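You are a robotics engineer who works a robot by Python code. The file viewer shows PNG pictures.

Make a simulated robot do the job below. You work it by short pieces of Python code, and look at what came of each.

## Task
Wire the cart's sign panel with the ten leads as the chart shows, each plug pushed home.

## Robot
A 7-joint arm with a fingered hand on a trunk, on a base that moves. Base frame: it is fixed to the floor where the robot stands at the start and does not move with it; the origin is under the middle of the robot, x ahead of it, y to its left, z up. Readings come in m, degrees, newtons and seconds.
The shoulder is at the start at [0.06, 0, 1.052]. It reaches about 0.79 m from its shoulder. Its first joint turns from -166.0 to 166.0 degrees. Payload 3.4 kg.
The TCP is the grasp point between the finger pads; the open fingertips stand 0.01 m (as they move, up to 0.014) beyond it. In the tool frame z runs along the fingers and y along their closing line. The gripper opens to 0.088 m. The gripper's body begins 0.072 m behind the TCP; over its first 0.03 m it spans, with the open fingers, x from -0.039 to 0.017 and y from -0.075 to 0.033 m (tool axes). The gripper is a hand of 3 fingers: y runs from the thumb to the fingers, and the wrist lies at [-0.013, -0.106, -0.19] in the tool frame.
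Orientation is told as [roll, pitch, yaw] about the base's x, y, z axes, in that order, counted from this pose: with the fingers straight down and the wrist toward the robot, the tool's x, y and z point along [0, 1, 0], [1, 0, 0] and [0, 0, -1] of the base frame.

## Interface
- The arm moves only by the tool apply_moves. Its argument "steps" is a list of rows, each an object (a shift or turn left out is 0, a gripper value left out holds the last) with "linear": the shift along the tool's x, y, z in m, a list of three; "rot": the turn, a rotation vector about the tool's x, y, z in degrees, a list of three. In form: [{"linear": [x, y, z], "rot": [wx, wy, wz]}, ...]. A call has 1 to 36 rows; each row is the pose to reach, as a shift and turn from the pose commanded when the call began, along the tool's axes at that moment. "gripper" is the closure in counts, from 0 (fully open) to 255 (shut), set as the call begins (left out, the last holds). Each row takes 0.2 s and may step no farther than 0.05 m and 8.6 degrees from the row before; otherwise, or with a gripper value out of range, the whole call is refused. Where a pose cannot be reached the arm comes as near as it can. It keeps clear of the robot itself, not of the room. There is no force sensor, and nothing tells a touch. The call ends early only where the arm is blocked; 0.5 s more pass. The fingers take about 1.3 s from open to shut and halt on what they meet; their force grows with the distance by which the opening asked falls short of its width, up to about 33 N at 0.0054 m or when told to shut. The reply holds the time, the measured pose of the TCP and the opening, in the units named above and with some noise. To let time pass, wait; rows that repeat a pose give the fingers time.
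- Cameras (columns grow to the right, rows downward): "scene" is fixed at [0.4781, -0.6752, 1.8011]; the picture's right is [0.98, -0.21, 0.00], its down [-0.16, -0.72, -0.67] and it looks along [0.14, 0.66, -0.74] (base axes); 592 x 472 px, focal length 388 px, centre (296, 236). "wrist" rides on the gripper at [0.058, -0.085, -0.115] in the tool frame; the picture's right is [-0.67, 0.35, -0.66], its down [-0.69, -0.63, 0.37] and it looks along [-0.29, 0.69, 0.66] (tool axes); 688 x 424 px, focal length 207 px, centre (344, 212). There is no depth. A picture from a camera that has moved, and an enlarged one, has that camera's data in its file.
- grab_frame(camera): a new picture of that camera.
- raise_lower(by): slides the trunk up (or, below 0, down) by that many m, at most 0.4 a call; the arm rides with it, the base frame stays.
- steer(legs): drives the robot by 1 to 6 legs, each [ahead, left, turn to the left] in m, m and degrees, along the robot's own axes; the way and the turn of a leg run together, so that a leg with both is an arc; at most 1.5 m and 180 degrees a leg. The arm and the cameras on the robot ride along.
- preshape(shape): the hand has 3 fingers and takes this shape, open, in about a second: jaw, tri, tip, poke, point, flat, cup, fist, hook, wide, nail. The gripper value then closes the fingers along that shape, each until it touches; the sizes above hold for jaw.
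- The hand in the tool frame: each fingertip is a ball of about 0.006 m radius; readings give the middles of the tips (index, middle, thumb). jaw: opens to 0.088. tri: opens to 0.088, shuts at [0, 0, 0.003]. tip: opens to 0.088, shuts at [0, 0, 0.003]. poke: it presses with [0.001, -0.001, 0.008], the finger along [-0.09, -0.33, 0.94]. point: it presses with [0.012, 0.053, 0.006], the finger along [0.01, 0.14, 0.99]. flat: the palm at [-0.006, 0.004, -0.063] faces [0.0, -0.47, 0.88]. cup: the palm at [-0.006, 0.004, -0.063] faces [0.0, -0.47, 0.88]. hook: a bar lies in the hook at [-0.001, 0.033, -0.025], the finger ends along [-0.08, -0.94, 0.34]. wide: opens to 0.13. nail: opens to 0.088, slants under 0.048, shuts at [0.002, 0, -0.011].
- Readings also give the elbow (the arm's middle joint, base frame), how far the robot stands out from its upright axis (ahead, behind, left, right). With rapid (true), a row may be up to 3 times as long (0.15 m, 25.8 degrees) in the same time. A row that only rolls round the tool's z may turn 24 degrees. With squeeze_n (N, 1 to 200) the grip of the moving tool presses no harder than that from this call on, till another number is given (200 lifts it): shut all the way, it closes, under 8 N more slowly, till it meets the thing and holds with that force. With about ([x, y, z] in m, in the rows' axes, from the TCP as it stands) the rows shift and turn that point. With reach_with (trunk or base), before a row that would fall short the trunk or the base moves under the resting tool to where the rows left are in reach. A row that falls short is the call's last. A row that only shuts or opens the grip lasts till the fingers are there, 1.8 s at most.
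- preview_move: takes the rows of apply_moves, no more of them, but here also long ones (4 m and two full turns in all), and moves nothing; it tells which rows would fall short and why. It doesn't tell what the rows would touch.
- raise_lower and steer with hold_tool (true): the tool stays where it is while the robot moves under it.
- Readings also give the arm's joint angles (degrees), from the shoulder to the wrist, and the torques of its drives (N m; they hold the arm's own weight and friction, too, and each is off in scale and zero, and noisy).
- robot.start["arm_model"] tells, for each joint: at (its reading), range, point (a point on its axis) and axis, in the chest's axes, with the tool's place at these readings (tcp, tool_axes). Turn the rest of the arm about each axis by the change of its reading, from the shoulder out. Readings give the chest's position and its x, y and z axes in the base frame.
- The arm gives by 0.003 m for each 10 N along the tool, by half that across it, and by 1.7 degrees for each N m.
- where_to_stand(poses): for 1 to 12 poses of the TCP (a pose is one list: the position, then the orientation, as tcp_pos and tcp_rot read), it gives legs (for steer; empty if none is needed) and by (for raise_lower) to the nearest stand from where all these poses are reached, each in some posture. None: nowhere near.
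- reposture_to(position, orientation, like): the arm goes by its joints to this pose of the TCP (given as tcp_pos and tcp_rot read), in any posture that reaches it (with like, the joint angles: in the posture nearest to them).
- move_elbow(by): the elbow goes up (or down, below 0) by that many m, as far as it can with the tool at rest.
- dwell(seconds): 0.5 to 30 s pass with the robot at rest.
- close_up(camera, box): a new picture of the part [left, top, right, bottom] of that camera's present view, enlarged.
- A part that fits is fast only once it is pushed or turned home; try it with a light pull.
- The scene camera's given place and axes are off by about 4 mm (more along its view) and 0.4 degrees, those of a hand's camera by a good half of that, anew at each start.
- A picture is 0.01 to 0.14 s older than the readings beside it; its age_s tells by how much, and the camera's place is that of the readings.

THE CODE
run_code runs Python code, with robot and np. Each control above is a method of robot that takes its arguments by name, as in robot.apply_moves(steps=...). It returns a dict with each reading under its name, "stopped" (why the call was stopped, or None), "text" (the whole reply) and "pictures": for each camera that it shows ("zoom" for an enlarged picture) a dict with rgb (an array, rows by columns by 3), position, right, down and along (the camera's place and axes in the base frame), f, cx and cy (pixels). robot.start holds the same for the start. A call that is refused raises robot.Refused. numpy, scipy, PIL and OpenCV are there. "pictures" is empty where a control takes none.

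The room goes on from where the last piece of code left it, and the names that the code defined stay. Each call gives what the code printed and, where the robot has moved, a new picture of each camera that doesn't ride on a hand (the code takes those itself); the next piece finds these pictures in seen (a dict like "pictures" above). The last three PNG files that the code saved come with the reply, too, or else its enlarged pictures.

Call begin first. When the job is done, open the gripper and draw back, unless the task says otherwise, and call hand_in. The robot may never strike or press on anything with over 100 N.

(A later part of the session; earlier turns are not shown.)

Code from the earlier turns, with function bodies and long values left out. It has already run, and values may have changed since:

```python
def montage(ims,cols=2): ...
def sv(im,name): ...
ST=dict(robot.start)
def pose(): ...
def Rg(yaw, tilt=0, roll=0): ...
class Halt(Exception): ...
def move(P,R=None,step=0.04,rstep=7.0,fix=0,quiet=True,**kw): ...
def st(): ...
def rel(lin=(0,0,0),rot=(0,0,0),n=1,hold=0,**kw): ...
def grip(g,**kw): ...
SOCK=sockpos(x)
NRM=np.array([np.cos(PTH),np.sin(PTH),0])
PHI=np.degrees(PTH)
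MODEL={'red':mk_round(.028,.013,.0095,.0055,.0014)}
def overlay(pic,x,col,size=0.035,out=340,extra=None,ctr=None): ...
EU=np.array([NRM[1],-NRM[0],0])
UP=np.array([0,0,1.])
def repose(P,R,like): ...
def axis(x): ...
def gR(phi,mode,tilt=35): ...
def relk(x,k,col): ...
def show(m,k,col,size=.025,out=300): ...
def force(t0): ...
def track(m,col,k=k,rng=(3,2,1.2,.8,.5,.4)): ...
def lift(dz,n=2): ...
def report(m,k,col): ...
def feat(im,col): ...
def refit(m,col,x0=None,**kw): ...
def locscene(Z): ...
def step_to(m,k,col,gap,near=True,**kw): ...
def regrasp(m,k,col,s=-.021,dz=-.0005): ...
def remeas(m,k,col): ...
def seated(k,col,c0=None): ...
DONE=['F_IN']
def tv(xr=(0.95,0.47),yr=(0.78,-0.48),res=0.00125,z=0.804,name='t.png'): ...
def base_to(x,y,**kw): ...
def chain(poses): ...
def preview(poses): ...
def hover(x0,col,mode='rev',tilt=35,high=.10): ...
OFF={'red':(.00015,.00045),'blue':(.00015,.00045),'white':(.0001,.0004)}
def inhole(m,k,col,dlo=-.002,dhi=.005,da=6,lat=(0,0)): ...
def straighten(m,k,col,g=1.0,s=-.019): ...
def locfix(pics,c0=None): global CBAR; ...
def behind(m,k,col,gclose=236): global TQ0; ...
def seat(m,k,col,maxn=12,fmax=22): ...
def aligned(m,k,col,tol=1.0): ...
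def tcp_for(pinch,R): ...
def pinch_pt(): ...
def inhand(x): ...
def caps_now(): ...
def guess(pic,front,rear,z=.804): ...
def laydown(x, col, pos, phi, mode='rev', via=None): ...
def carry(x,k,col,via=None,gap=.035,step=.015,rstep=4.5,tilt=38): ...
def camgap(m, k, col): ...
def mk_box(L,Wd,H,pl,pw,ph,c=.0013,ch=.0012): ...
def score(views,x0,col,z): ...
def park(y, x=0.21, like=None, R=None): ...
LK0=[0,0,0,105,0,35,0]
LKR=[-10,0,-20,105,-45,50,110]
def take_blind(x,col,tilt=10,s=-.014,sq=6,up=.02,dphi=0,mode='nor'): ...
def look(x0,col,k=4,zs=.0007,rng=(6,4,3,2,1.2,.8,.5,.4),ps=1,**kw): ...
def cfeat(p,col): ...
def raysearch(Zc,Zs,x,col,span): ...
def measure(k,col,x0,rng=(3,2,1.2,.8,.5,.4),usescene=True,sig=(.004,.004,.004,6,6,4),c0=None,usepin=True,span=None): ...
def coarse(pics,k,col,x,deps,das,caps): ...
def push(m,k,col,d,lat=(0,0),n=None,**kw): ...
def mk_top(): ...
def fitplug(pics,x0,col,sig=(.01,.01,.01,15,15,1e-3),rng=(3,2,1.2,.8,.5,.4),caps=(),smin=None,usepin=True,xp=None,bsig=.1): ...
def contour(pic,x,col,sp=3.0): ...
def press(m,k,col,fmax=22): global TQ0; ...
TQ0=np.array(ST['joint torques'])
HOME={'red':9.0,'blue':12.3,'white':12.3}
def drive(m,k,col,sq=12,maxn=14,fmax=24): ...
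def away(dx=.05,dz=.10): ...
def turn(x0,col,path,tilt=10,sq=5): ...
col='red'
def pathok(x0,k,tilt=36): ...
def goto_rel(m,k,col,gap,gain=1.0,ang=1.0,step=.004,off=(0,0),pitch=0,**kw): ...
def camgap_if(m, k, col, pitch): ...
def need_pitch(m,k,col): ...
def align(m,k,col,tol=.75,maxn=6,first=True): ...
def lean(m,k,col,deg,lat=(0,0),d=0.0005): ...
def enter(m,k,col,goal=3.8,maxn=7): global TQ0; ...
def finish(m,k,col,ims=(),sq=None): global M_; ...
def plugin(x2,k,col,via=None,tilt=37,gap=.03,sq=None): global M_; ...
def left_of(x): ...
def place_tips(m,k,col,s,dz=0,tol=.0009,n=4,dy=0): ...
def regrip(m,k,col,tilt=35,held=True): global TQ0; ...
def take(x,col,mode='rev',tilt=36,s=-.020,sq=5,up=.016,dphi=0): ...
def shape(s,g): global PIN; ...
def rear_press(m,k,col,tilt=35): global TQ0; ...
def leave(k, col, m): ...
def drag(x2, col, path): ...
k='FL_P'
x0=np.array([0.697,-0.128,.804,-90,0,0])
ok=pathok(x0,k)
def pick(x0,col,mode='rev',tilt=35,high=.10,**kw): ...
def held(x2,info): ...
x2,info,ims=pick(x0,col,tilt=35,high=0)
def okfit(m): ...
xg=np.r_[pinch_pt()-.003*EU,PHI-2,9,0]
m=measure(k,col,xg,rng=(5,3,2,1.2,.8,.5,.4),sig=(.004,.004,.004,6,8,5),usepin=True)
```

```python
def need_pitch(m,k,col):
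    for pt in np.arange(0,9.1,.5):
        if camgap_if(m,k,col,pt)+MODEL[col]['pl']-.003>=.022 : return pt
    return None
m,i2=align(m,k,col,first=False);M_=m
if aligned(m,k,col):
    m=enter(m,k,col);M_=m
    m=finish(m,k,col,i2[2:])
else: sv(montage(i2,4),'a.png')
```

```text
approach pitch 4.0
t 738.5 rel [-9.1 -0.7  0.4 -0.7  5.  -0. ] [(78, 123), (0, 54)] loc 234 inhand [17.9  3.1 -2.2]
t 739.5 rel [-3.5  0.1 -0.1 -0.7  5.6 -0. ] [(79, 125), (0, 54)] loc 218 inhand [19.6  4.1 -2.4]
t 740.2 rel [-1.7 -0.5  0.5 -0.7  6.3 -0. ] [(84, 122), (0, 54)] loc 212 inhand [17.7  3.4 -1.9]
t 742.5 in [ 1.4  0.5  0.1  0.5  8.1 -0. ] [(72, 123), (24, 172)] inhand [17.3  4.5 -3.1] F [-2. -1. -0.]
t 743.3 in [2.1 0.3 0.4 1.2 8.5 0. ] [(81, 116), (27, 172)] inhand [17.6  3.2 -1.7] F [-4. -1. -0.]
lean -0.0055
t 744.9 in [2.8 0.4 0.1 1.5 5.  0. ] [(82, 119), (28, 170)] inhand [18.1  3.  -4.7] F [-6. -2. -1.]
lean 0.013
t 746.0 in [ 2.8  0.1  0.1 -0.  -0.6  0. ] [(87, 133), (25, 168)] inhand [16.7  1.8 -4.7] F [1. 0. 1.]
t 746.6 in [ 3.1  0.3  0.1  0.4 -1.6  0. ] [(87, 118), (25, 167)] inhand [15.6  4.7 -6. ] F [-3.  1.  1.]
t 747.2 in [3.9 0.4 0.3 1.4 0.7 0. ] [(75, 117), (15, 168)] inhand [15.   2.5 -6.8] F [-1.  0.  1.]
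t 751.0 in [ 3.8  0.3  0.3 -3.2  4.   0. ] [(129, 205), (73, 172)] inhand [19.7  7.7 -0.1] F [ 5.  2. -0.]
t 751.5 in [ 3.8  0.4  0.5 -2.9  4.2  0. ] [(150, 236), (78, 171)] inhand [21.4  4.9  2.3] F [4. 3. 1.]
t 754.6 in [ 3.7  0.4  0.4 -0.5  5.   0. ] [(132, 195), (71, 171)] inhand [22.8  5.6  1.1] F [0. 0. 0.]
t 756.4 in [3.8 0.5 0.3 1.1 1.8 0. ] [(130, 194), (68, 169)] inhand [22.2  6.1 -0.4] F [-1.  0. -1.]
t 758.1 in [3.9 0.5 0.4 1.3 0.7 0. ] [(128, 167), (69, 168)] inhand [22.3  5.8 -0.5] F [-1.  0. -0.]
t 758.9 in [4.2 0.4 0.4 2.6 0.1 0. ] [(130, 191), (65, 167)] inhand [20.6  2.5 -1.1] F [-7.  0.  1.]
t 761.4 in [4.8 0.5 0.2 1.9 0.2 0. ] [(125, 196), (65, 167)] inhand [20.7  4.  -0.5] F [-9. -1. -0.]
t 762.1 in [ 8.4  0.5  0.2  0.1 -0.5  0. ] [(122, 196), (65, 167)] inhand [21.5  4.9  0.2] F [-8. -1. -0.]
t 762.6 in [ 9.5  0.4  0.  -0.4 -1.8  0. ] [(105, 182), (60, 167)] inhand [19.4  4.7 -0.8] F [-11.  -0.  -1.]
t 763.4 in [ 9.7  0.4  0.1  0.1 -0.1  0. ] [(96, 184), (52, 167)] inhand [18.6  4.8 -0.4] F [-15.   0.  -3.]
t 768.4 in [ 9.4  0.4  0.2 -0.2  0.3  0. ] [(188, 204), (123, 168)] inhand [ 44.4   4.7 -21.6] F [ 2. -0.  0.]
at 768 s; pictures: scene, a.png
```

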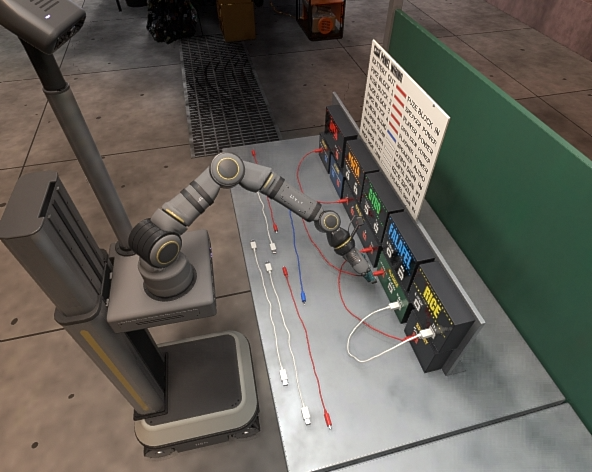

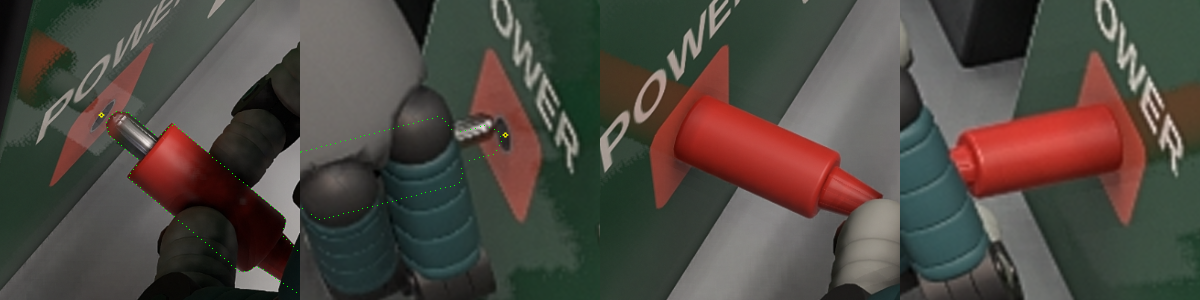

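```python
def align(m,k,col,tol=.8,maxn=6,first=True):
    o=OFF[col];ims=[];pt=need_pitch(m,k,col)
    if pt is None: raise Halt('plug too steep in the hand')
    if pt: print('approach pitch',pt)
    if first:
        m=step_to(m,k,col,.012,near=False,ang=.9,off=o,step=.006,pitch=pt)
        pt=need_pitch(m,k,col)
        if pt is None: raise Halt('plug too steep in the hand')
        r=relk(m['x'],k,col)-[0,0,0,0,pt,0]
        if abs(r[3:]).max()>3: m=step_to(m,k,col,.009,near=False,ang=.8,off=o,step=.006,pitch=pt)
    else: m=step_to(m,k,col,.009,ang=1,off=o,pitch=pt)
    ims+=show(m,k,col)
    m=step_to(m,k,col,.003,ang=0,off=o,gain=.95)
    for i in range(maxn):
        r=relk(m['x'],k,col);e=np.hypot(r[1]-o[0]*1e3,r[2]-o[1]*1e3)
        if e<tol and r[0]>-3.6 or r[0]>.8: break
        m=step_to(m,k,col,.0018 if e<2 else .003,ang=0,off=o,gain=.7)
    ims+=show(m,k,col,.028)
    return m,ims
def aligned(m,k,col,tol=1.1):
    r=relk(m['x'],k,col);o=OFF[col];return np.hypot(r[1]-o[0]*1e3,r[2]-o[1]*1e3)<tol and r[0]>-3.7
def plugin(x2,k,col,via=None,tilt=37,gap=.024,sq=None):
    global M_
    m=carry(x2,k,col,via=via,tilt=tilt,gap=gap,step=.02,rstep=6);M_=m
    if not okfit(m): sv(montage(show(m,k,col,.05,450)),'a.png');raise Halt('lost at carry')
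    m,i2=align(m,k,col);M_=m;ims=i2[2:]
    if not aligned(m,k,col): sv(montage(i2,4),'a.png');raise Halt('not aligned')
    m=enter(m,k,col);M_=m
    return finish(m,k,col,ims,sq)
away();p,R=pose();move([0.69,p[1],1.12],Rg(-70,-25))
base_to(0.19,0.27);repose(np.array([0.66,0.20,1.12]),Rg(0,-20),[0,0,0,105,20,35,-20])
tv(yr=(0.6,-0.2),res=.001);
```

```text
t 778.4 tcp [0.6599, 0.1985, 1.1195] [20.0, -0.1, 0.0] w 0.0325 q [-0.9, -2.9, -26.8, 102.3, 35.9, 57.0, -33.1] base [0.1965, 0.2702, -0.1] chest z 1.0506 elbow [0.2729, 0.2564, 1.3132]
at 778 s; pictures: scene, t.png
```

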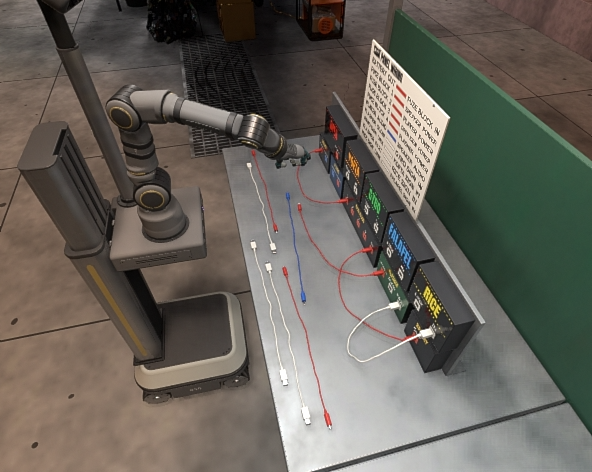

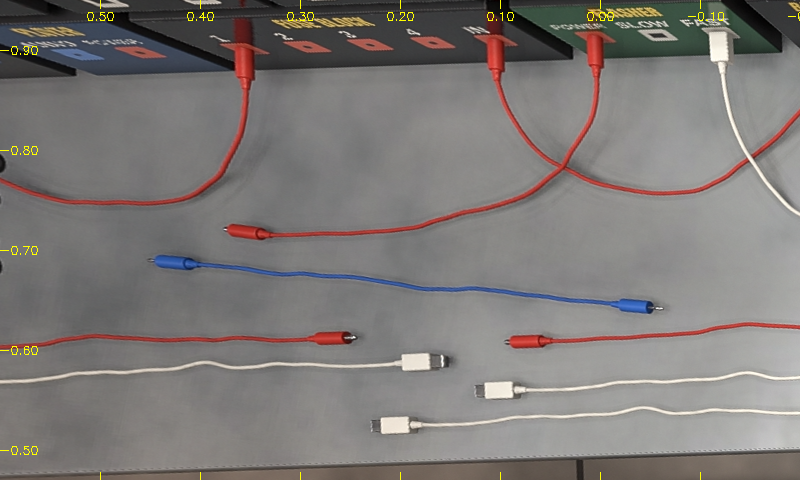

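```python
GREL={'red':177,'blue':177,'white':167};DYR=.0045
def regrip(m,k,col,tilt=35,held=True):
    global TQ0
    if held: rel(pose()[1].T@(-.001*NRM),n=1)
    grip(GREL[col]);rel(hold=1)
    R=gR(PHI,'rev',tilt);xr=m['xr'];P=tcp_for(xr[:3]-.021*axis(xr)+DYR*EU,R)
    if not held: move(P+.014*UP,R,step=.005,rstep=2)
    move(P,R,step=.003,rstep=2)
    m=inhole(m,k,col,-.002,.001,9);m=place_tips(m,k,col,-.021,dz=0,dy=DYR)
    grip(255,squeeze_n=5);rel(hold=3);TQ0=np.array(ST['joint torques']);m=inhole(m,k,col,-.002,.002,6)
    for i in range(3):
        r=relk(m['x'],k,col)
        if max(abs(r[3]),abs(r[4]))<2.5: break
        m=push(m,k,col,.0005,straighten(m,k,col,.8))
    return m
def leave(k,col,m):
    F=-force(TQ0)[0];rel(pose()[1].T@(-min(.007,max(.002,(F-1)*.00045))*NRM),n=2)
    dy=max(0,DYR-inhand(m['xr'])[0][1]/1000)
    rel(pose()[1].T@(dy*EU+.001*UP),n=3,hold=2,gripper=GREL[col],squeeze_n=5)
    rel(pose()[1].T@(-0.003*NRM+0.017*UP),n=4);rel(pose()[1].T@(-0.022*NRM+0.004*UP),n=3)
    m=inhole(m,k,col,-.003,.003,4.5)
    return m,[overlay(m[z],m['x'],None,.028,300,ctr=SOCK[k]-.012*NRM) for z in('Zw','Zs')]
def finish(m,k,col,ims=(),sq=None):
    global M_
    ims=list(ims);r=relk(m['x'],k,col);ih=inhand(m['xr'])[0]
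    if r[0]<2.5: sv(montage(ims+show(m,k,col,.03),4),'a.png');raise Halt('not entered')
    if r[0]>3.3 and (ih[0]<17 or camgap_if(m,k,col,0)<.015 or (col!='white' and abs(ih[2])>4)): m=regrip(m,k,col);M_=m
    m,ok=drive(m,k,col,sq or (18 if col=='white' else 12));M_=m
    if not ok: sv(montage(ims+show(m,k,col,.03),4),'a.png');raise Halt('not home')
    m,i3=leave(k,col,m);M_=m;DONE.append(k)
    sv(montage(ims+i3,4),'a.png');return m
k='F4';x0=np.array([0.72,0.369,.804,82,0,0]);assert pathok(x0,k)
x2,info,ims=pick(x0,col,tilt=38,s=-.0215);sv(montage(ims,3),'b.png');assert held(x2,info)
m=plugin(x2,k,col,via=[(tcp_for([0.76,0.24,0.86],gR(45,'rev')),gR(45,'rev'))]);st()
```

```text
look [ 0.7218  0.3704  0.8041 82.3175  0.185   0.    ] [(175, 234, -0.21)]
down True 0.8065 (array([21.6,  6.7, -2.2]), array([82.2, -0.3,  0. ])) [(199, 268, -0.09)]
lifted (array([20.9,  4.7, -2.8]), array([78.7, -3.1,  0. ])) [(165, 239, -0.07)] 0.0064
t 794.3 rel [-27.7  -0.2  -2.6  -1.2  -4.1   0. ] [(158, 184), (60, 80)] loc 224 inhand [19.2  3.1 -3.8]
t 795.4 rel [-11.9  -0.2  -0.3  -0.8  -1.3  -0. ] [(161, 183), (47, 80)] loc 253 inhand [19.3  2.6 -1.8]
t 796.3 rel [-2.9  0.4  0.7 -0.3 -0.5 -0. ] [(118, 138), (43, 50)] loc 267 inhand [18.8  3.4 -2.4]
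t 797.0 in [ 1.5  0.   0.8  1.9  1.3 -0. ] [(108, 173), (57, 155)] inhand [19.1  3.  -1.6] F [-2. -0. -0.]
t 797.6 in [ 2.2 -0.1  0.7  3.  -0.2 -0. ] [(110, 196), (53, 154)] inhand [18.9  2.3 -1.7] F [-3. -1.  0.]
t 798.1 in [ 2.8 -0.1  0.7  1.8  0.2 -0. ] [(110, 197), (51, 154)] inhand [17.7  1.5 -1.9] F [-5. -1.  1.]
t 798.8 in [ 3.6 -0.1  0.8  0.9 -0.2 -0. ] [(104, 197), (49, 154)] inhand [16.   1.6 -1.3] F [-6. -2.  0.]
t 802.8 in [ 3.4 -0.2  0.8 -2.1  7.8 -0. ] [(120, 195), (64, 157)] inhand [22.7  6.4 -3.3] F [ 1. -1. -1.]
t 803.6 in [ 3.4 -0.1  0.9 -2.1  7.7 -0. ] [(127, 203), (67, 157)] inhand [18.3  6.5  3.4] F [ 1. -1. -0.]
t 804.4 in [ 3.4 -0.2  0.8 -3.2  7.3 -0. ] [(134, 221), (68, 157)] inhand [18.8  4.3  4.1] F [ 1. -2. -1.]
t 805.0 in [ 3.4 -0.2  0.8 -2.8  6.9 -0. ] [(148, 227), (73, 157)] inhand [20.7  4.2  3.9] F [ 2. -2. -1.]
t 806.1 in [ 3.4 -0.2  0.8 -2.7  7.1 -0. ] [(140, 204), (74, 157)] inhand [22.4  4.7  0.6] F [ 2. -2. -2.]
t 809.6 in [ 3.4 -0.1  0.8 -2.   5.7 -0. ] [(131, 187), (66, 157)] inhand [22.4  4.3  0.6] F [0. 0. 0.]
t 810.2 in [ 3.5 -0.2  0.7 -1.7  3.2 -0. ] [(129, 192), (65, 156)] inhand [22.8  3.9  0.1] F [ 0. -0. -1.]
t 810.7 in [ 3.5 -0.2  0.7 -1.5  1.7 -0. ] [(130, 197), (65, 157)] inhand [21.4  4.8  0.9] F [-0. -0. -1.]
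t 811.5 in [ 3.7 -0.2  0.6  1.5  0.7 -0. ] [(125, 196), (62, 154)] inhand [22.9  3.6 -0.1] F [ 0. -1.  0.]
t 812.3 in [ 4.1 -0.1  0.7  1.9 -0.  -0. ] [(119, 178), (60, 154)] inhand [19.2  4.1 -0.2] F [-4. -2. -1.]
t 812.8 in [ 5.1 -0.1  0.7  2.1 -0.3 -0. ] [(127, 194), (56, 154)] inhand [21.5  4.1 -1.1] F [-8. -2.  0.]
t 813.7 in [ 9.3 -0.2  1.  -1.5  1.8 -0. ] [(116, 182), (52, 157)] inhand [23.   3.4 -1.9] F [-6. -3. -1.]
t 814.2 in [ 9.5 -0.2  0.8 -1.1 -0.2 -0. ] [(113, 179), (51, 155)] inhand [20.8  2.8 -0.9] F [-9. -2. -1.]
t 814.8 in [ 9.7 -0.1  1.   0.5  1.2 -0. ] [(108, 191), (49, 155)] inhand [20.7  4.4  0.7] F [-13.  -1.  -1.]
t 820.3 in [ 9.3 -0.3  0.8 -1.2  2.4 -0. ] [(170, 178), (102, 157)] inhand [ 43.8   3.7 -22.1] F [ 4. -0. -0.]
t 820.3 tcp [0.853, 0.1266, 0.861] [35.1, 0.2, -87.8] w 0.0271 q [-15.9, 54.9, -30.9, 81.9, 139.0, -20.2, -40.4] base [0.1965, 0.2702, -0.1] chest z 1.0523 elbow [0.4805, 0.3165, 1.178]
at 820 s; pictures: scene, b.png, a.png
```

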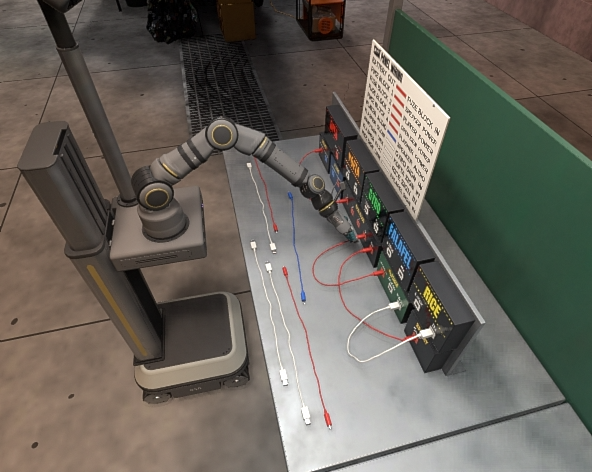

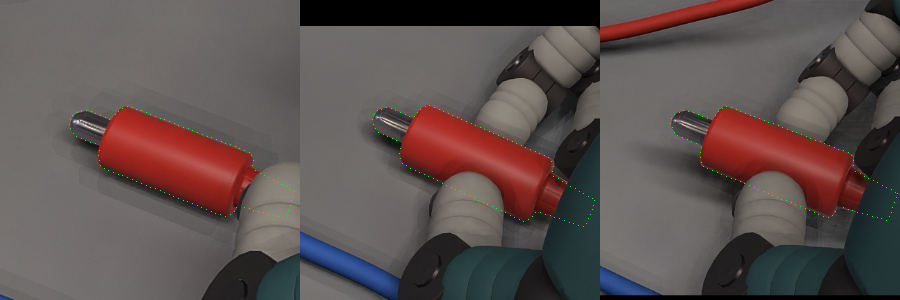

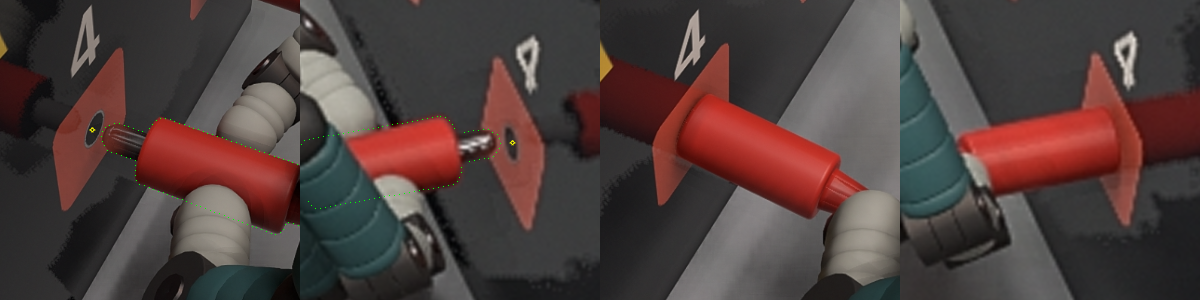

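```python
def enter(m,k,col,goal=3.8,maxn=7):
    global TQ0
    TQ0=np.array(ST['joint torques']);r=relk(m['x'],k,col)
    m=push(m,k,col,.0030-r[0]/1000)
    if relk(m['x'],k,col)[0]<1.5: m=push(m,k,col,.0015)
    for i in range(4):
        cg=camgap_if(m,k,col,0)
        if cg>=.016 or relk(m['x'],k,col)[0]<1.2: break
        print('lean',round(cg,4));m=lean(m,k,col,min(6,max(3,(.02-cg)/.0021)),straighten(m,k,col,.6));TQ0=np.array(ST['joint torques'])
    for i in range(maxn):
        r=relk(m['x'],k,col);ih=inhand(m['xr'])[0]
        if m['info'][0][0]<.4*m['info'][0][1]: print('poor fit');break
        if camgap_if(m,k,col,0)<.011: print('camera near');break
        big=max(abs(r[3]),abs(r[4]))
        if r[0]>2.7 and big<2.5 and abs(ih[2])<2.8 and ih[0]>17.5: break
        if (r[0]>goal and big<3) or (m['F'][0]<-5.5 and big<2.5) or ih[0]<15.5: break
        m=push(m,k,col,.0005 if big>3 else .002,straighten(m,k,col,.8))
    return m
LKB=[0,0,0,105,20,35,-20]
away();park(0.55,x=.18,R=Rg(0,-20),like=LKB)
tv(yr=(0.78,-0.2),res=.001);
```

```text
t 830.7 tcp [0.646, 0.5004, 1.1197] [19.8, -0.1, 0.3] w 0.027 q [8.9, -4.0, -13.7, 103.8, 35.1, 54.9, -30.2] base [0.1755, 0.5509, 0.3] chest z 1.0513 elbow [0.2514, 0.5423, 1.3125]
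at 831 s; pictures: scene, t.png
```

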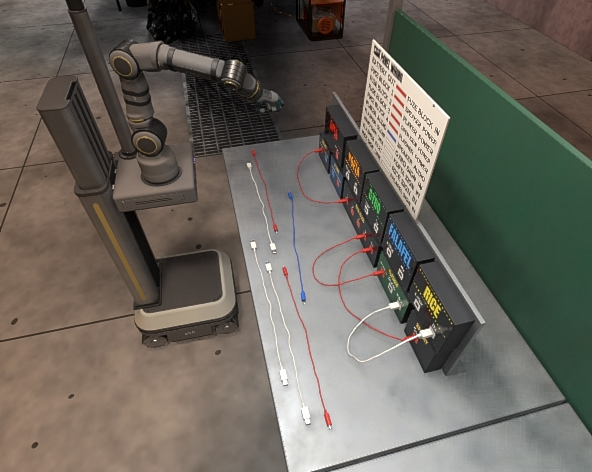

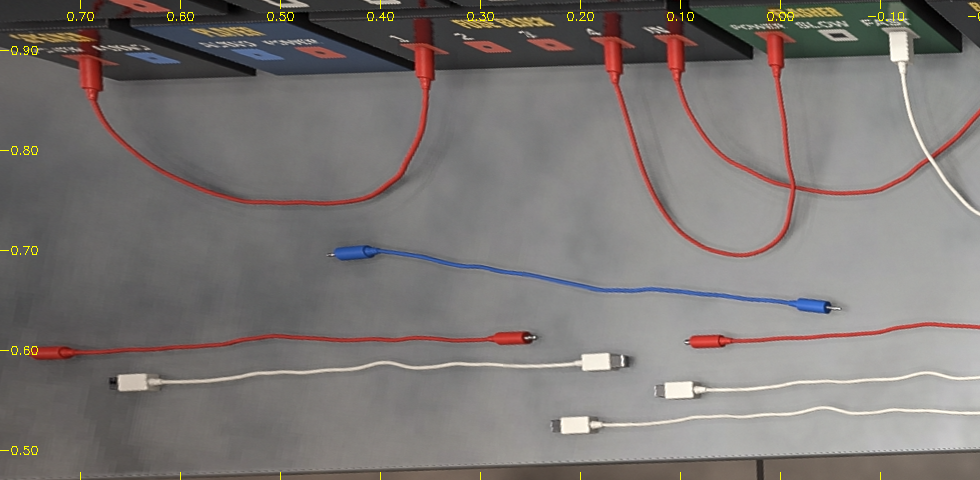

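```python
col='blue';k='SPK_A';x0=np.array([0.696,0.442,.804,97,0,0]);assert pathok(x0,k)
def above(k,h=.035,d=.065): R=gR(PHI,'rev',37);return (tcp_for(SOCK[k]-d*NRM+h*UP+DYR*EU,R),R)
x2,info,ims=pick(x0,col,tilt=38,s=-.0215);sv(montage(ims,3),'b.png');assert held(x2,info)
m=plugin(x2,k,col,via=[(tcp_for([0.74,0.53,0.88],gR(50,'rev')),gR(50,'rev')),above(k)]);st()
```

```text
look [ 0.6971  0.4435  0.8041 95.2159 -0.074   0.    ] [(216, 242, -0.1)]
down True 0.8061 (array([19.3,  6.9, -2.2]), array([95.2, -0. ,  0. ])) [(221, 278, 0.02)]
lifted (array([20.3,  3.1, -0.6]), array([89.3,  1.7,  0. ])) [(193, 245, 0.01)] 0.0082
t 848.7 rel [-27.    1.2   2.6  -0.3   7.6   0. ] [(177, 189), (61, 80)] loc 173 inhand [20.4  3.  -0.1]
t 850.1 rel [-11.4   1.4   1.3   0.9   1.5   0. ] [(161, 186), (60, 79)] loc 201 inhand [18.4  1.2 -0.4]
t 851.1 rel [-3.2 -0.5  0.7  0.9  2.   0. ] [(98, 118), (39, 43)] loc 195 inhand [19.9  2.5 -1.1]
t 852.1 in [2.4 0.5 0.9 2.7 1.9 0. ] [(102, 145), (39, 128)] inhand [20.8  3.3 -2.3] F [-1. -0. -1.]
lean 0.0127
t 853.1 in [2.9 0.4 0.9 0.5 1.7 0. ] [(105, 148), (43, 129)] inhand [19.   1.8 -0.3] F [-1. -0. -0.]
t 853.8 in [2.9 0.4 1.  0.9 1.6 0. ] [(108, 149), (44, 127)] inhand [19.   1.7 -0.1] F [0. 0. 0.]
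t 854.8 in [ 4.4  0.4  0.7  2.8 -1.2  0. ] [(107, 151), (40, 128)] inhand [19.6  1.8 -2.2] F [-3. -1. -0.]
t 855.7 in [ 7.   0.1  0.8 -0.3  0.4  0. ] [(108, 149), (41, 128)] inhand [21.3  2.1 -0.5] F [-3. -2. -0.]
t 857.4 in [ 7.8  0.   0.6 -0.9  0.2  0. ] [(104, 145), (39, 129)] inhand [18.6  3.6  0.8] F [-6. -2.  0.]
t 858.0 in [8.9 0.3 0.7 0.1 0.6 0. ] [(97, 142), (36, 127)] inhand [17.2  3.1 -0.2] F [-9. -2. -1.]
t 858.8 in [9.6 0.2 0.7 0.8 1.2 0. ] [(92, 136), (29, 127)] inhand [13.8  4.5 -0.8] F [-10.  -2.   0.]
t 859.4 in [13.3  0.6  1.4  1.3  3.5  0. ] [(95, 120), (28, 129)] inhand [17.2  3.4 -0.2] F [-7. -3. -0.]
t 860.9 in [13.7  1.5  2.3  3.9  5.8  0. ] [(79, 113), (19, 128)] inhand [16.5  3.2 -0.2] F [-10.  -3.  -2.]
t 861.7 in [13.8  0.6  1.6  1.7  2.9  0. ] [(62, 121), (15, 127)] inhand [12.6  3.  -1. ] F [-9. -4. -3.]
t 867.1 in [13.3  0.5  1.3  0.6  2.6  0. ] [(135, 146), (83, 129)] inhand [ 36.7   1.9 -25.3] F [ 3.  0. -0.]
t 867.1 tcp [0.8447, 0.5666, 0.865] [33.8, 0.1, -87.8] w 0.0275 q [-27.1, 56.3, -22.2, 72.9, 138.1, -40.9, -33.5] base [0.1755, 0.5509, 0.3] chest z 1.05 elbow [0.4554, 0.6494, 1.1658]
at 867 s; pictures: scene, b.png, a.png
```

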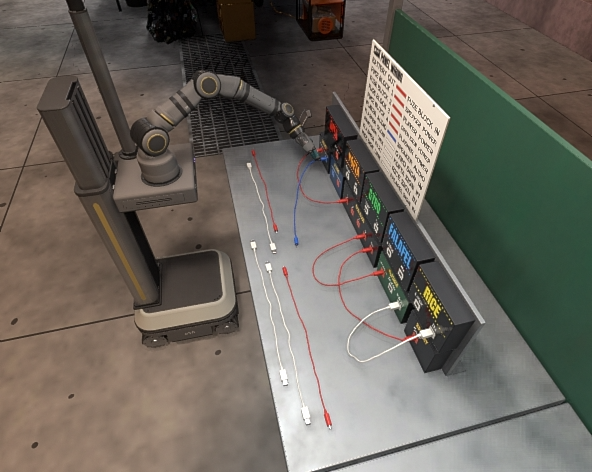

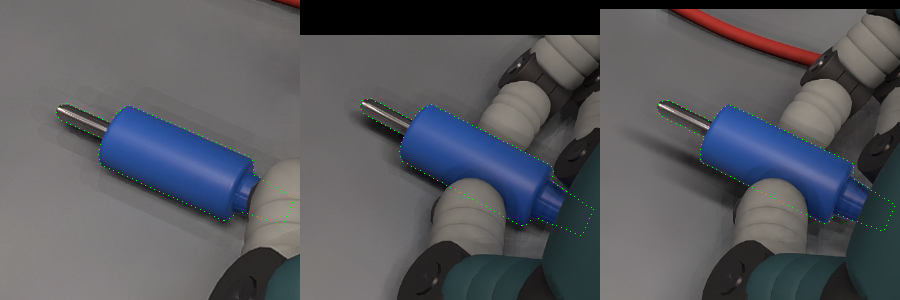

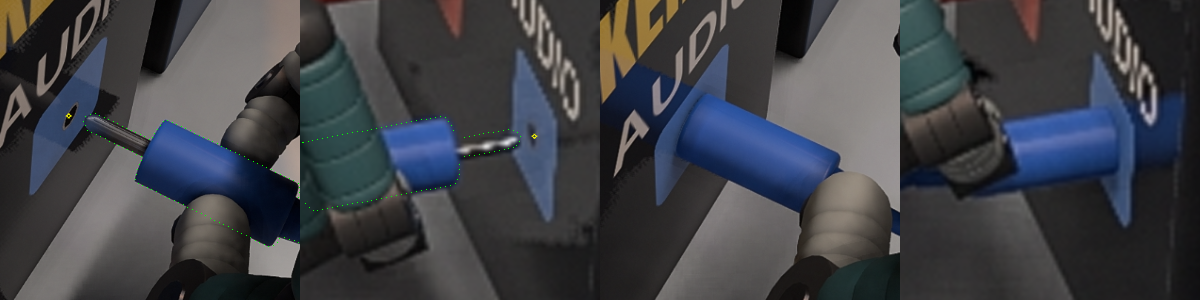

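```python
HOME['blue']=12.9
away();park(0.30,x=.17,R=Rg(0,0),like=LK0)
tv(yr=(0.78,-0.1),res=.001);
```

```text
t 876.8 tcp [0.6396, 0.2515, 1.1203] [0.1, -0.3, 0.2] w 0.0274 q [6.7, -8.4, -4.9, 105.5, 8.7, 46.7, -15.4] base [0.1698, 0.3007, 0.3] chest z 1.0508 elbow [0.2265, 0.2976, 1.315]
at 877 s; pictures: scene, t.png
```

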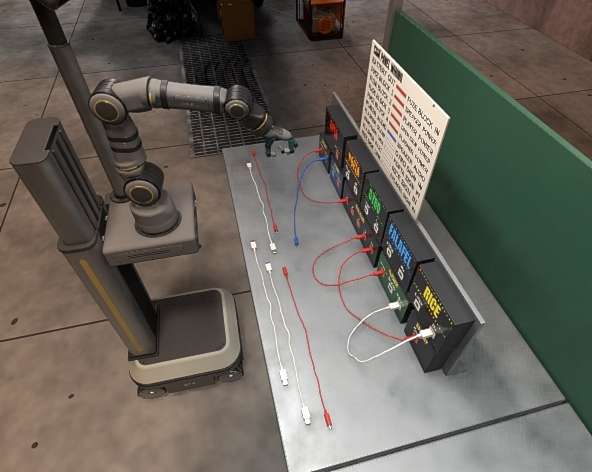

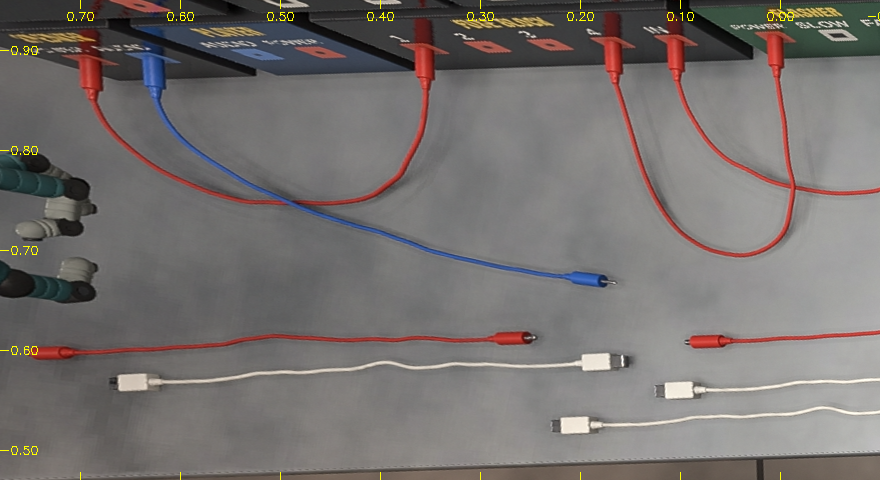

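```python
k='PLY_A'
turn(np.array([0.669,0.177,.804,-98,0,0]),col,[(0.675,0.23,-60),(0.705,0.27,-15)])
move([0.66,0.28,1.1],gR(-60,'nor',0));base_to(0.21,0.46);repose(np.array([0.68,0.40,1.12]),Rg(-90,-30),LKR)
tv(yr=(0.78,0.0),res=.001);
```

```text
look [  0.6685   0.1783   0.8043 -97.3546  -0.1545  -0.    ] [(263, 287, -0.06)]
down True 0.8063
held gap 0.0226 0.009
t 903.7 tcp [0.6786, 0.4004, 1.12] [30.1, -0.1, -90.0] w 0.0324 q [-14.4, -8.5, -5.5, 111.1, -48.1, 63.8, 126.3] base [0.2108, 0.4594, 0.1] chest z 1.049 elbow [0.2672, 0.4591, 1.3112]
at 904 s; pictures: scene, a.png, t.png
```

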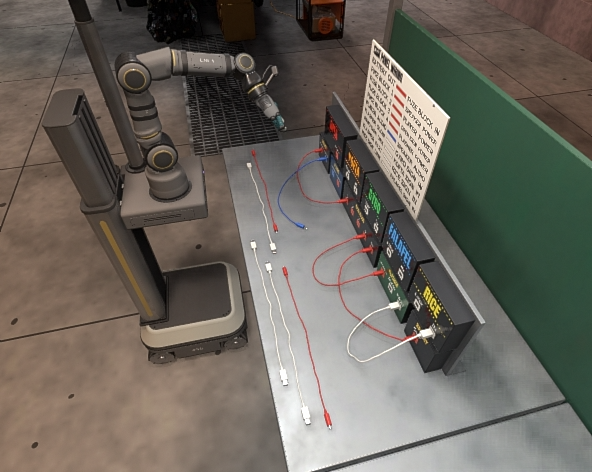

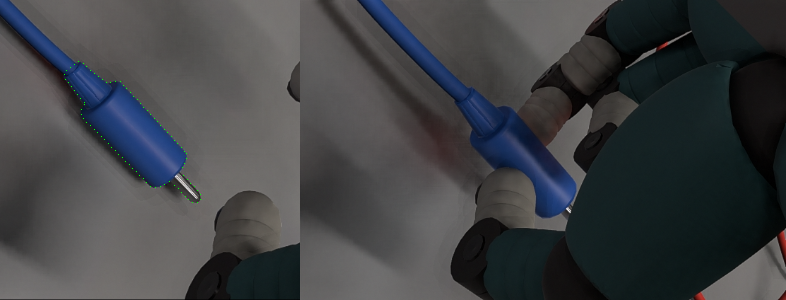

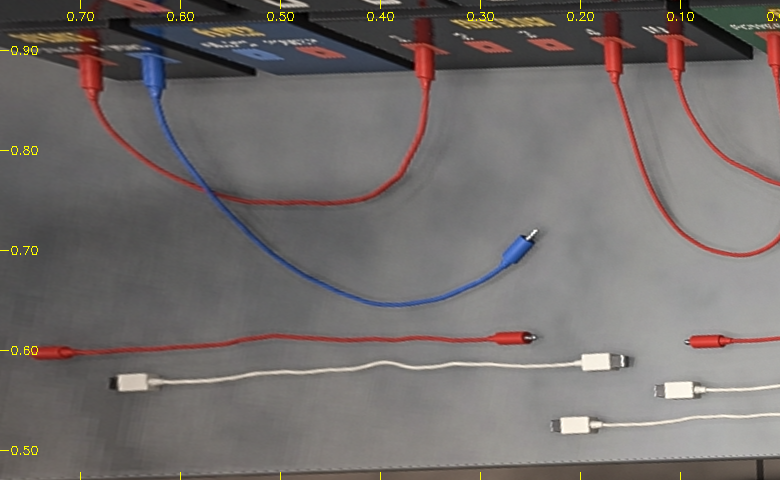

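```python
x0=np.array([0.711,0.252,.804,-42,0,0]);assert pathok(x0,k)
x2,info,ims=pick(x0,col,tilt=38,s=-.022);sv(montage(ims,3),'b.png');assert held(x2,info)
m=plugin(x2,k,col,via=[(tcp_for([0.755,0.35,0.88],gR(-20,'rev')),gR(-20,'rev')),above(k,.025,.07)]);st()
```

```text
look [  0.7111   0.2505   0.8043 -43.4537  -0.3946  -0.    ] [(236, 239, -0.05)]
down True 0.8065 (array([20.9,  9.8, -1.6]), array([-42.9,   0. ,  -0. ])) [(209, 263, -0.03)]
lifted (array([20.8,  3.6,  0.2]), array([-52.1,  -4.3,   0.1])) [(195, 253, -0.06)] 0.008
t 920.6 rel [-26.1   1.5  -0.4  -3.4  -0.1   0. ] [(191, 204), (62, 82)] loc 194 inhand [21.4  2.2 -1. ]
t 921.6 rel [-12.2   0.4   0.2  -0.2   1.3   0. ] [(164, 203), (71, 81)] loc 197 inhand [23.1  4.  -0.4]
t 922.6 rel [-2.9 -0.1  1.2 -0.   1.9  0. ] [(131, 141), (44, 45)] loc 212 inhand [22.4  2.1 -1.2]
t 923.3 in [ 2.   0.7  0.9  0.5  2.  -0. ] [(140, 170), (55, 135)] inhand [23.   3.1 -1.2] F [ 0. -0. -1.]
t 924.1 in [ 3.2  0.7  0.9  1.3 -0.1  0. ] [(134, 154), (51, 133)] inhand [21.9  3.1 -2.4] F [-2. -0. -0.]
t 925.0 in [ 3.6  0.7  1.   1.5 -0.7  0. ] [(135, 150), (53, 133)] inhand [21.8  3.1 -2.1] F [-1. -1. -1.]
t 925.8 in [6.2 0.5 0.7 0.9 0.3 0. ] [(135, 156), (50, 133)] inhand [22.9  2.1 -0.2] F [-2. -2. -1.]
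t 926.4 in [7.6 0.6 0.7 2.  1.  0. ] [(135, 158), (50, 133)] inhand [22.1  2.8 -0. ] F [-5. -2. -1.]
t 926.8 in [8.2 0.4 0.6 1.4 0.6 0. ] [(128, 148), (48, 133)] inhand [21.5  2.8 -0.8] F [-7. -2. -1.]
t 927.6 in [9.5 0.4 0.6 1.7 0.  0. ] [(127, 149), (45, 133)] inhand [21.6  1.7 -0.4] F [-10.  -3.  -2.]
t 928.3 in [12.9  0.5  0.7  0.9  0.3  0. ] [(126, 152), (40, 133)] inhand [21.   1.3 -1.1] F [-8. -3. -1.]
t 928.7 in [13.5  0.6  0.8  1.3  0.9  0. ] [(115, 150), (42, 133)] inhand [19.   2.1  0.3] F [-12.  -2.  -1.]
t 929.3 in [13.6  0.8  1.   1.7  1.7  0. ] [(92, 151), (34, 134)] inhand [17.   1.7 -1.3] F [-12.  -3.  -2.]
t 934.2 in [13.4  0.3  0.4 -0.5  0.5  0. ] [(153, 169), (73, 133)] inhand [ 41.9   2.7 -21.7] F [ 2. -1. -2.]
t 934.2 tcp [0.8452, 0.4673, 0.8609] [37.0, -0.3, -85.2] w 0.0277 q [-48.0, 60.3, -49.6, 89.4, -15.1, 23.3, 136.5] base [0.2108, 0.4594, 0.1] chest z 1.0516 elbow [0.4479, 0.62, 1.1632]
at 934 s; pictures: scene, b.png, a.png
```

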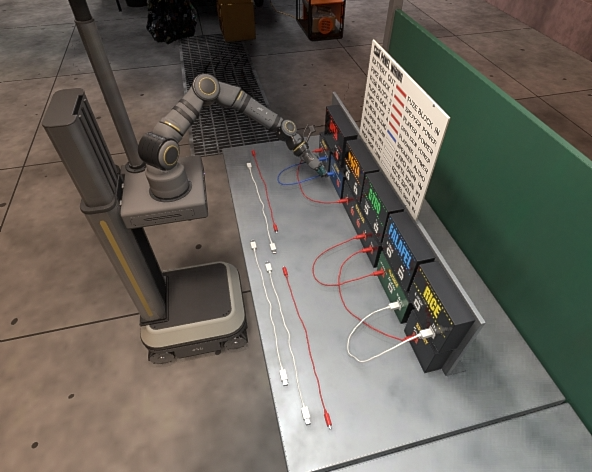

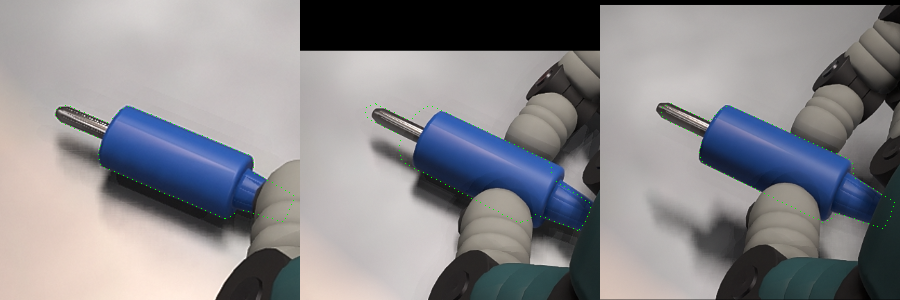

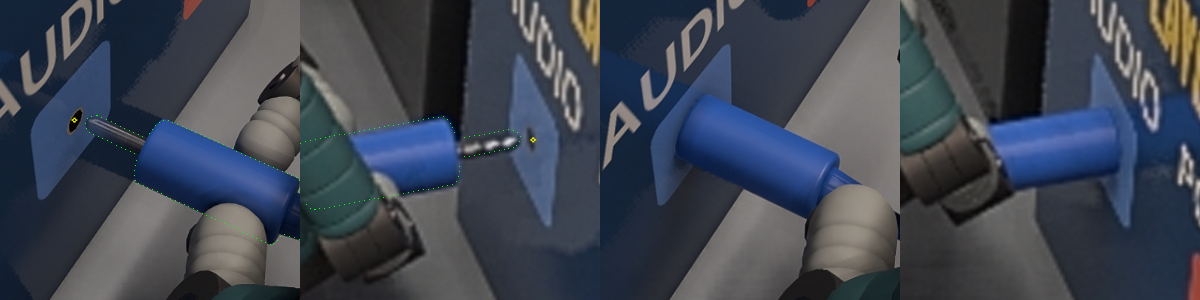

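```python
away();park(0.32,x=.20,R=Rg(0,-20),like=LKB)
tv(res=.0011)
col='red';k='PLY_P';x0=np.array([0.61,0.089,.804,91,0,0]);print(pathok(x0,k))
```

```text
t 944.3 tcp [0.6716, 0.272, 1.1205] [19.8, 0.0, 0.1] w 0.0277 q [6.8, -3.8, -15.2, 103.3, 34.5, 54.5, -29.2] base [0.2016, 0.322, 0.3] chest z 1.0509 elbow [0.2767, 0.3101, 1.3139]
True
at 944 s; pictures: scene, t.png
```

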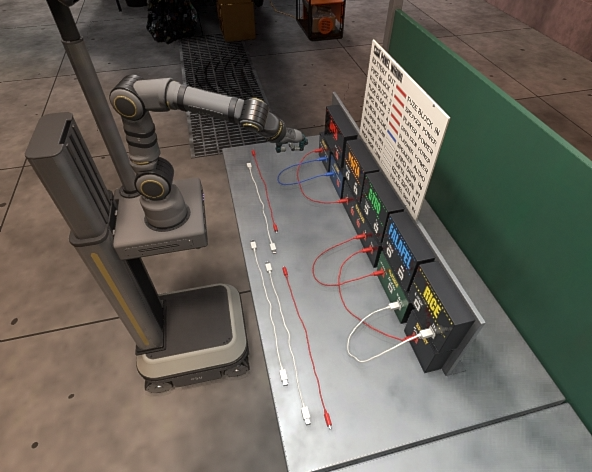

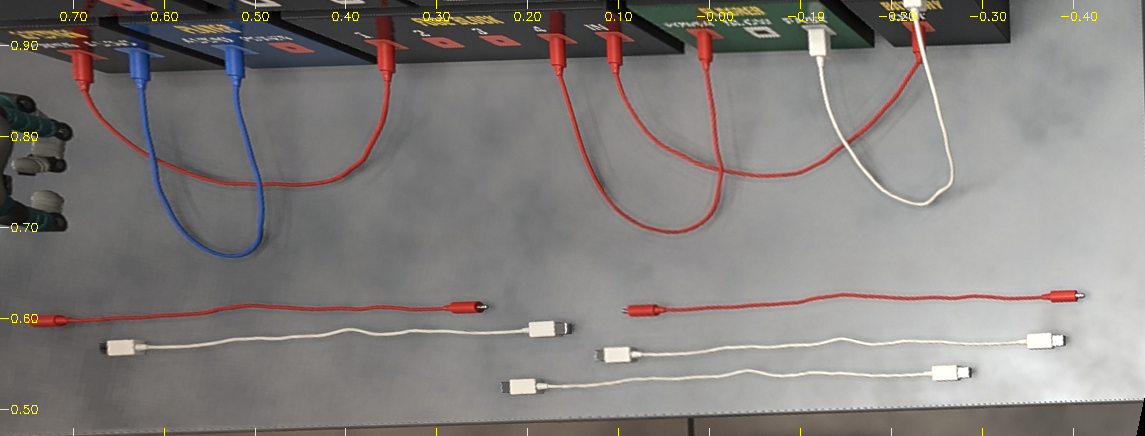

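```python
move([0.62,0.10,1.0],gR(91,'rev',35))
x2,info,ims=pick(x0,col,tilt=38,s=-.022);sv(montage(ims,3),'b.png');assert held(x2,info)
m=plugin(x2,k,col,via=[(tcp_for([0.655,0.17,0.84],gR(85,'rev')),gR(85,'rev')),(tcp_for([0.675,0.33,0.86],gR(65,'rev')),gR(65,'rev')),above(k,.03,.07)]);st()
```

```text
look [ 0.6096  0.0907  0.8038 91.718  -0.4027  0.    ] [(177, 236, -0.25)]
down True 0.806 (array([20.1,  7.2, -2.5]), array([91.7, -0.4,  0. ])) [(141, 256, -0.03)]
lifted (array([20. ,  3.5, -2. ]), array([84.6, -0.7, -0. ])) [(168, 209, -0.08)] 0.0079
t 965.8 rel [-26.4   1.7   3.1  -0.5   8.4  -0. ] [(157, 166), (37, 75)] loc 163 inhand [19.6  3.2  0.2]
t 967.1 rel [-12.    0.5   1.6  -0.3   1.   -0. ] [(139, 171), (29, 71)] loc 202 inhand [19.8  2.5 -3.3]
t 968.3 rel [-3.4 -0.   0.4  0.1  1.7 -0. ] [(92, 119), (32, 43)] loc 204 inhand [18.7  2.8 -2. ]
t 969.3 in [ 1.7 -0.3  0.5  0.6  4.9 -0. ] [(92, 148), (33, 137)] inhand [20.2  1.5 -1.1] F [-1. -1. -1.]
lean 0.0091
t 971.6 in [ 2.5 -0.2  0.4 -0.4 -0.1 -0. ] [(105, 142), (42, 137)] inhand [19.9  4.5 -3.6] F [-1. -1. -2.]
t 972.2 in [ 2.8 -0.3  0.5 -0.2 -0.5 -0. ] [(102, 146), (37, 136)] inhand [19.8  2.5 -3.2] F [-1.  0.  1.]
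t 972.9 in [ 3.1 -0.4  0.4 -0.1 -0.5 -0. ] [(99, 145), (30, 136)] inhand [18.5  0.7 -4.4] F [-2. -0.  1.]
t 973.5 in [ 3.5 -0.4  0.4 -1.4  4.  -0. ] [(87, 132), (26, 138)] inhand [15.7  1.6 -3.1] F [-1. -0.  1.]
t 974.1 in [ 3.7 -0.4  0.4 -0.7  2.3 -0. ] [(83, 117), (24, 137)] inhand [15.5  2.1 -4.5] F [-0.  0.  0.]
t 975.0 in [ 4.  -0.3  0.3 -0.2  0.7 -0. ] [(73, 124), (16, 137)] inhand [12.8  2.8 -5.2] F [-0.  0.  0.]
t 978.6 in [ 3.7 -0.3  0.6 -2.1  5.2 -0. ] [(141, 207), (52, 139)] inhand [19.4  3.9 -0.4] F [4. 1. 1.]
t 979.1 in [ 3.7 -0.3  0.8 -1.8  5.7 -0. ] [(164, 213), (59, 139)] inhand [20.9  4.4  2.8] F [3. 1. 0.]
t 981.6 in [ 3.6 -0.5  0.6 -0.8  5.  -0. ] [(143, 179), (53, 138)] inhand [20.9  3.6  2.7] F [0. 0. 0.]
t 982.1 in [ 3.7 -0.3  0.7  0.5  3.1 -0. ] [(128, 168), (50, 137)] inhand [20.6  2.3 -0.1] F [-1.  0. -0.]
t 982.7 in [ 3.7 -0.3  0.5  0.4 -0.4 -0. ] [(142, 188), (49, 136)] inhand [20.9  3.2 -0.8] F [-2. -1. -1.]
t 983.5 in [ 3.8 -0.2  0.6  0.7 -2.2 -0. ] [(134, 170), (48, 136)] inhand [21.   3.6 -0.6] F [-3. -2. -0.]
t 984.0 in [ 3.9 -0.1  0.7  1.1 -1.4 -0. ] [(129, 166), (42, 135)] inhand [20.7  3.4 -0.4] F [-5. -3. -1.]
t 984.5 in [ 4.8 -0.3  0.6  0.1  1.  -0. ] [(137, 180), (43, 137)] inhand [22.   1.1  0.4] F [-9. -3. -0.]
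t 985.2 in [ 7.9 -0.2  0.6  0.3 -0.3 -0. ] [(125, 161), (33, 136)] inhand [20.6  3.3 -1.2] F [-8. -4. -1.]
t 985.7 in [ 9.7 -0.2  0.5  0.7  0.4 -0. ] [(117, 169), (30, 136)] inhand [18.2  1.7  1.1] F [-11.  -4.  -1.]
t 986.4 in [ 9.9 -0.   0.9  1.5  2.6 -0. ] [(106, 172), (27, 137)] inhand [17.8  1.6  0.3] F [-12.  -6.  -2.]
t 991.3 in [ 9.3 -0.1  0.5  0.6  3.6 -0. ] [(154, 175), (85, 137)] inhand [ 41.5  -0.3 -21.2] F [1. 0. 0.]
t 991.3 tcp [0.8453, 0.4085, 0.8599] [34.9, -0.4, -88.2] w 0.0269 q [-33.2, 56.0, -17.7, 73.1, 133.9, -48.7, -24.4] base [0.2016, 0.322, 0.3] chest z 1.0485 elbow [0.4616, 0.4403, 1.1674]
at 991 s; pictures: scene, b.png, a.png
```

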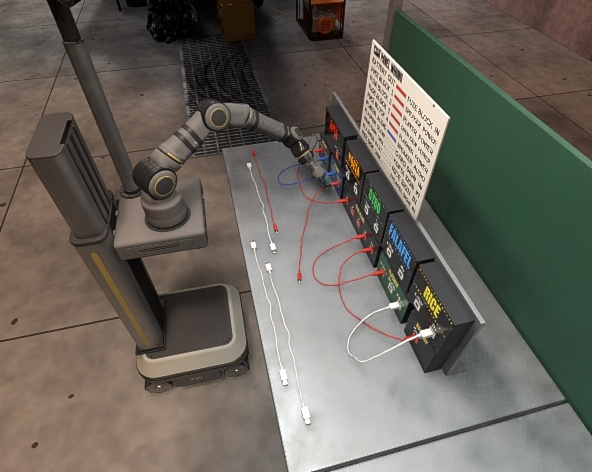

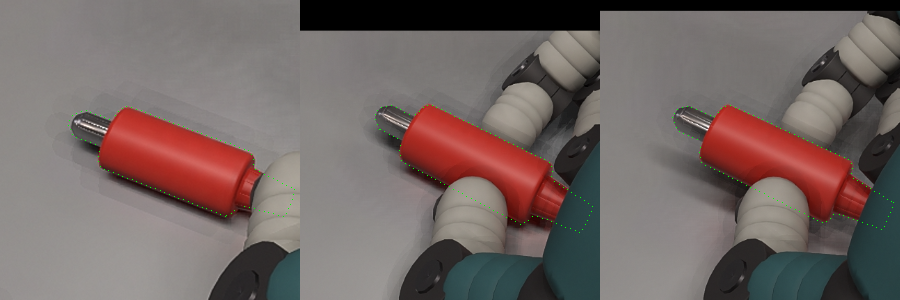

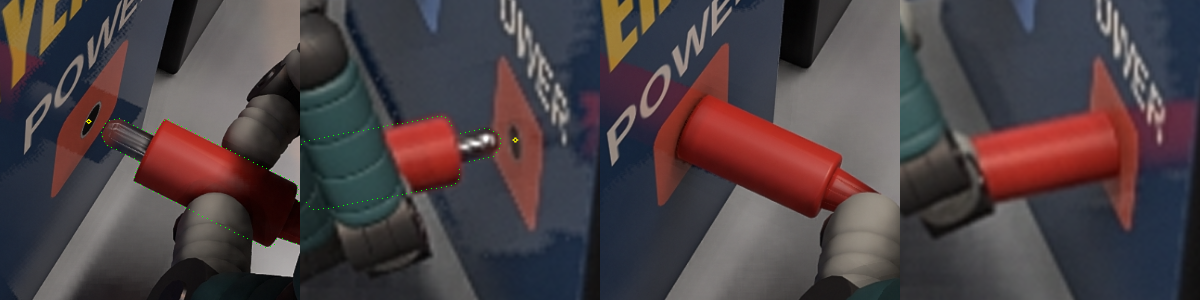

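```python
away();park(0.15,x=.15,R=Rg(0,0),like=LK0)
tv(yr=(0.6,-0.25),res=.001);
```

```text
t 1001.0 tcp [0.6209, 0.0982, 1.1195] [-0.2, -0.2, 0.2] w 0.027 q [4.5, -7.5, -6.6, 104.2, 8.0, 47.0, -14.9] base [0.1519, 0.1494, 0.0] chest z 1.0493 elbow [0.2056, 0.1437, 1.3142]
at 1001 s; pictures: scene, t.png
```

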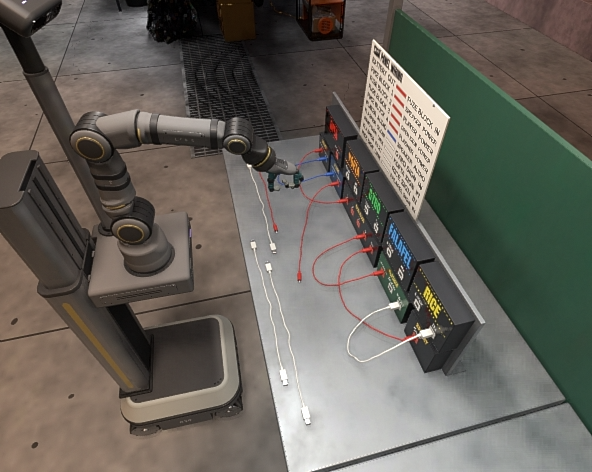

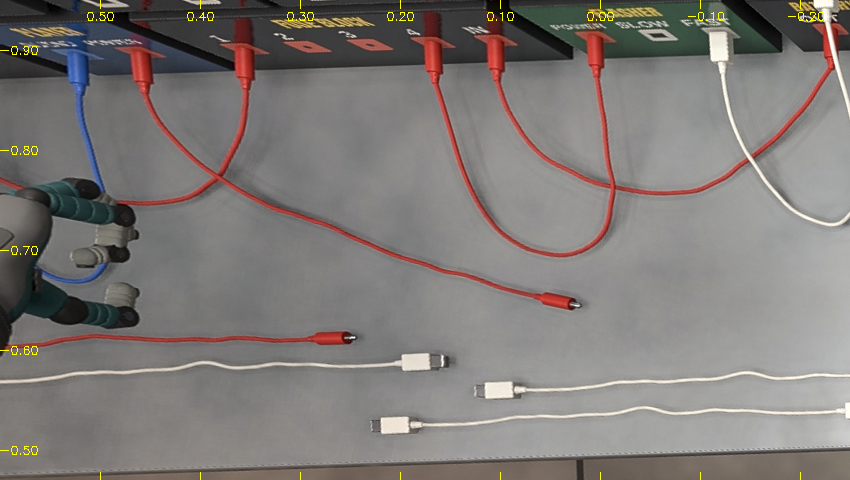

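```python
k='F2'
turn(np.array([0.647,0.028,.804,-103,0,0]),col,[(0.665,0.11,-65),(0.715,0.17,-30),(0.755,0.20,-8)])
move([0.64,0.2,1.1],gR(-60,'nor',0));base_to(0.21,0.36);repose(np.array([0.68,0.30,1.12]),Rg(-90,-30),LKR)
tv(yr=(0.6,-0.1),res=.001);
```

```text
look [   0.6469    0.0293    0.8039 -102.4039    0.165    -0.    ] [(241, 274, -0.12)]
down True 0.8064
held gap 0.0233 0.0085
t 1028.4 tcp [0.6792, 0.3006, 1.12] [30.2, -0.2, -90.0] w 0.0319 q [-20.4, -7.7, -11.1, 110.5, -49.1, 64.0, 127.1] base [0.2063, 0.3589, 0.4] chest z 1.051 elbow [0.267, 0.3507, 1.3145]
at 1028 s; pictures: scene, a.png, t.png
```

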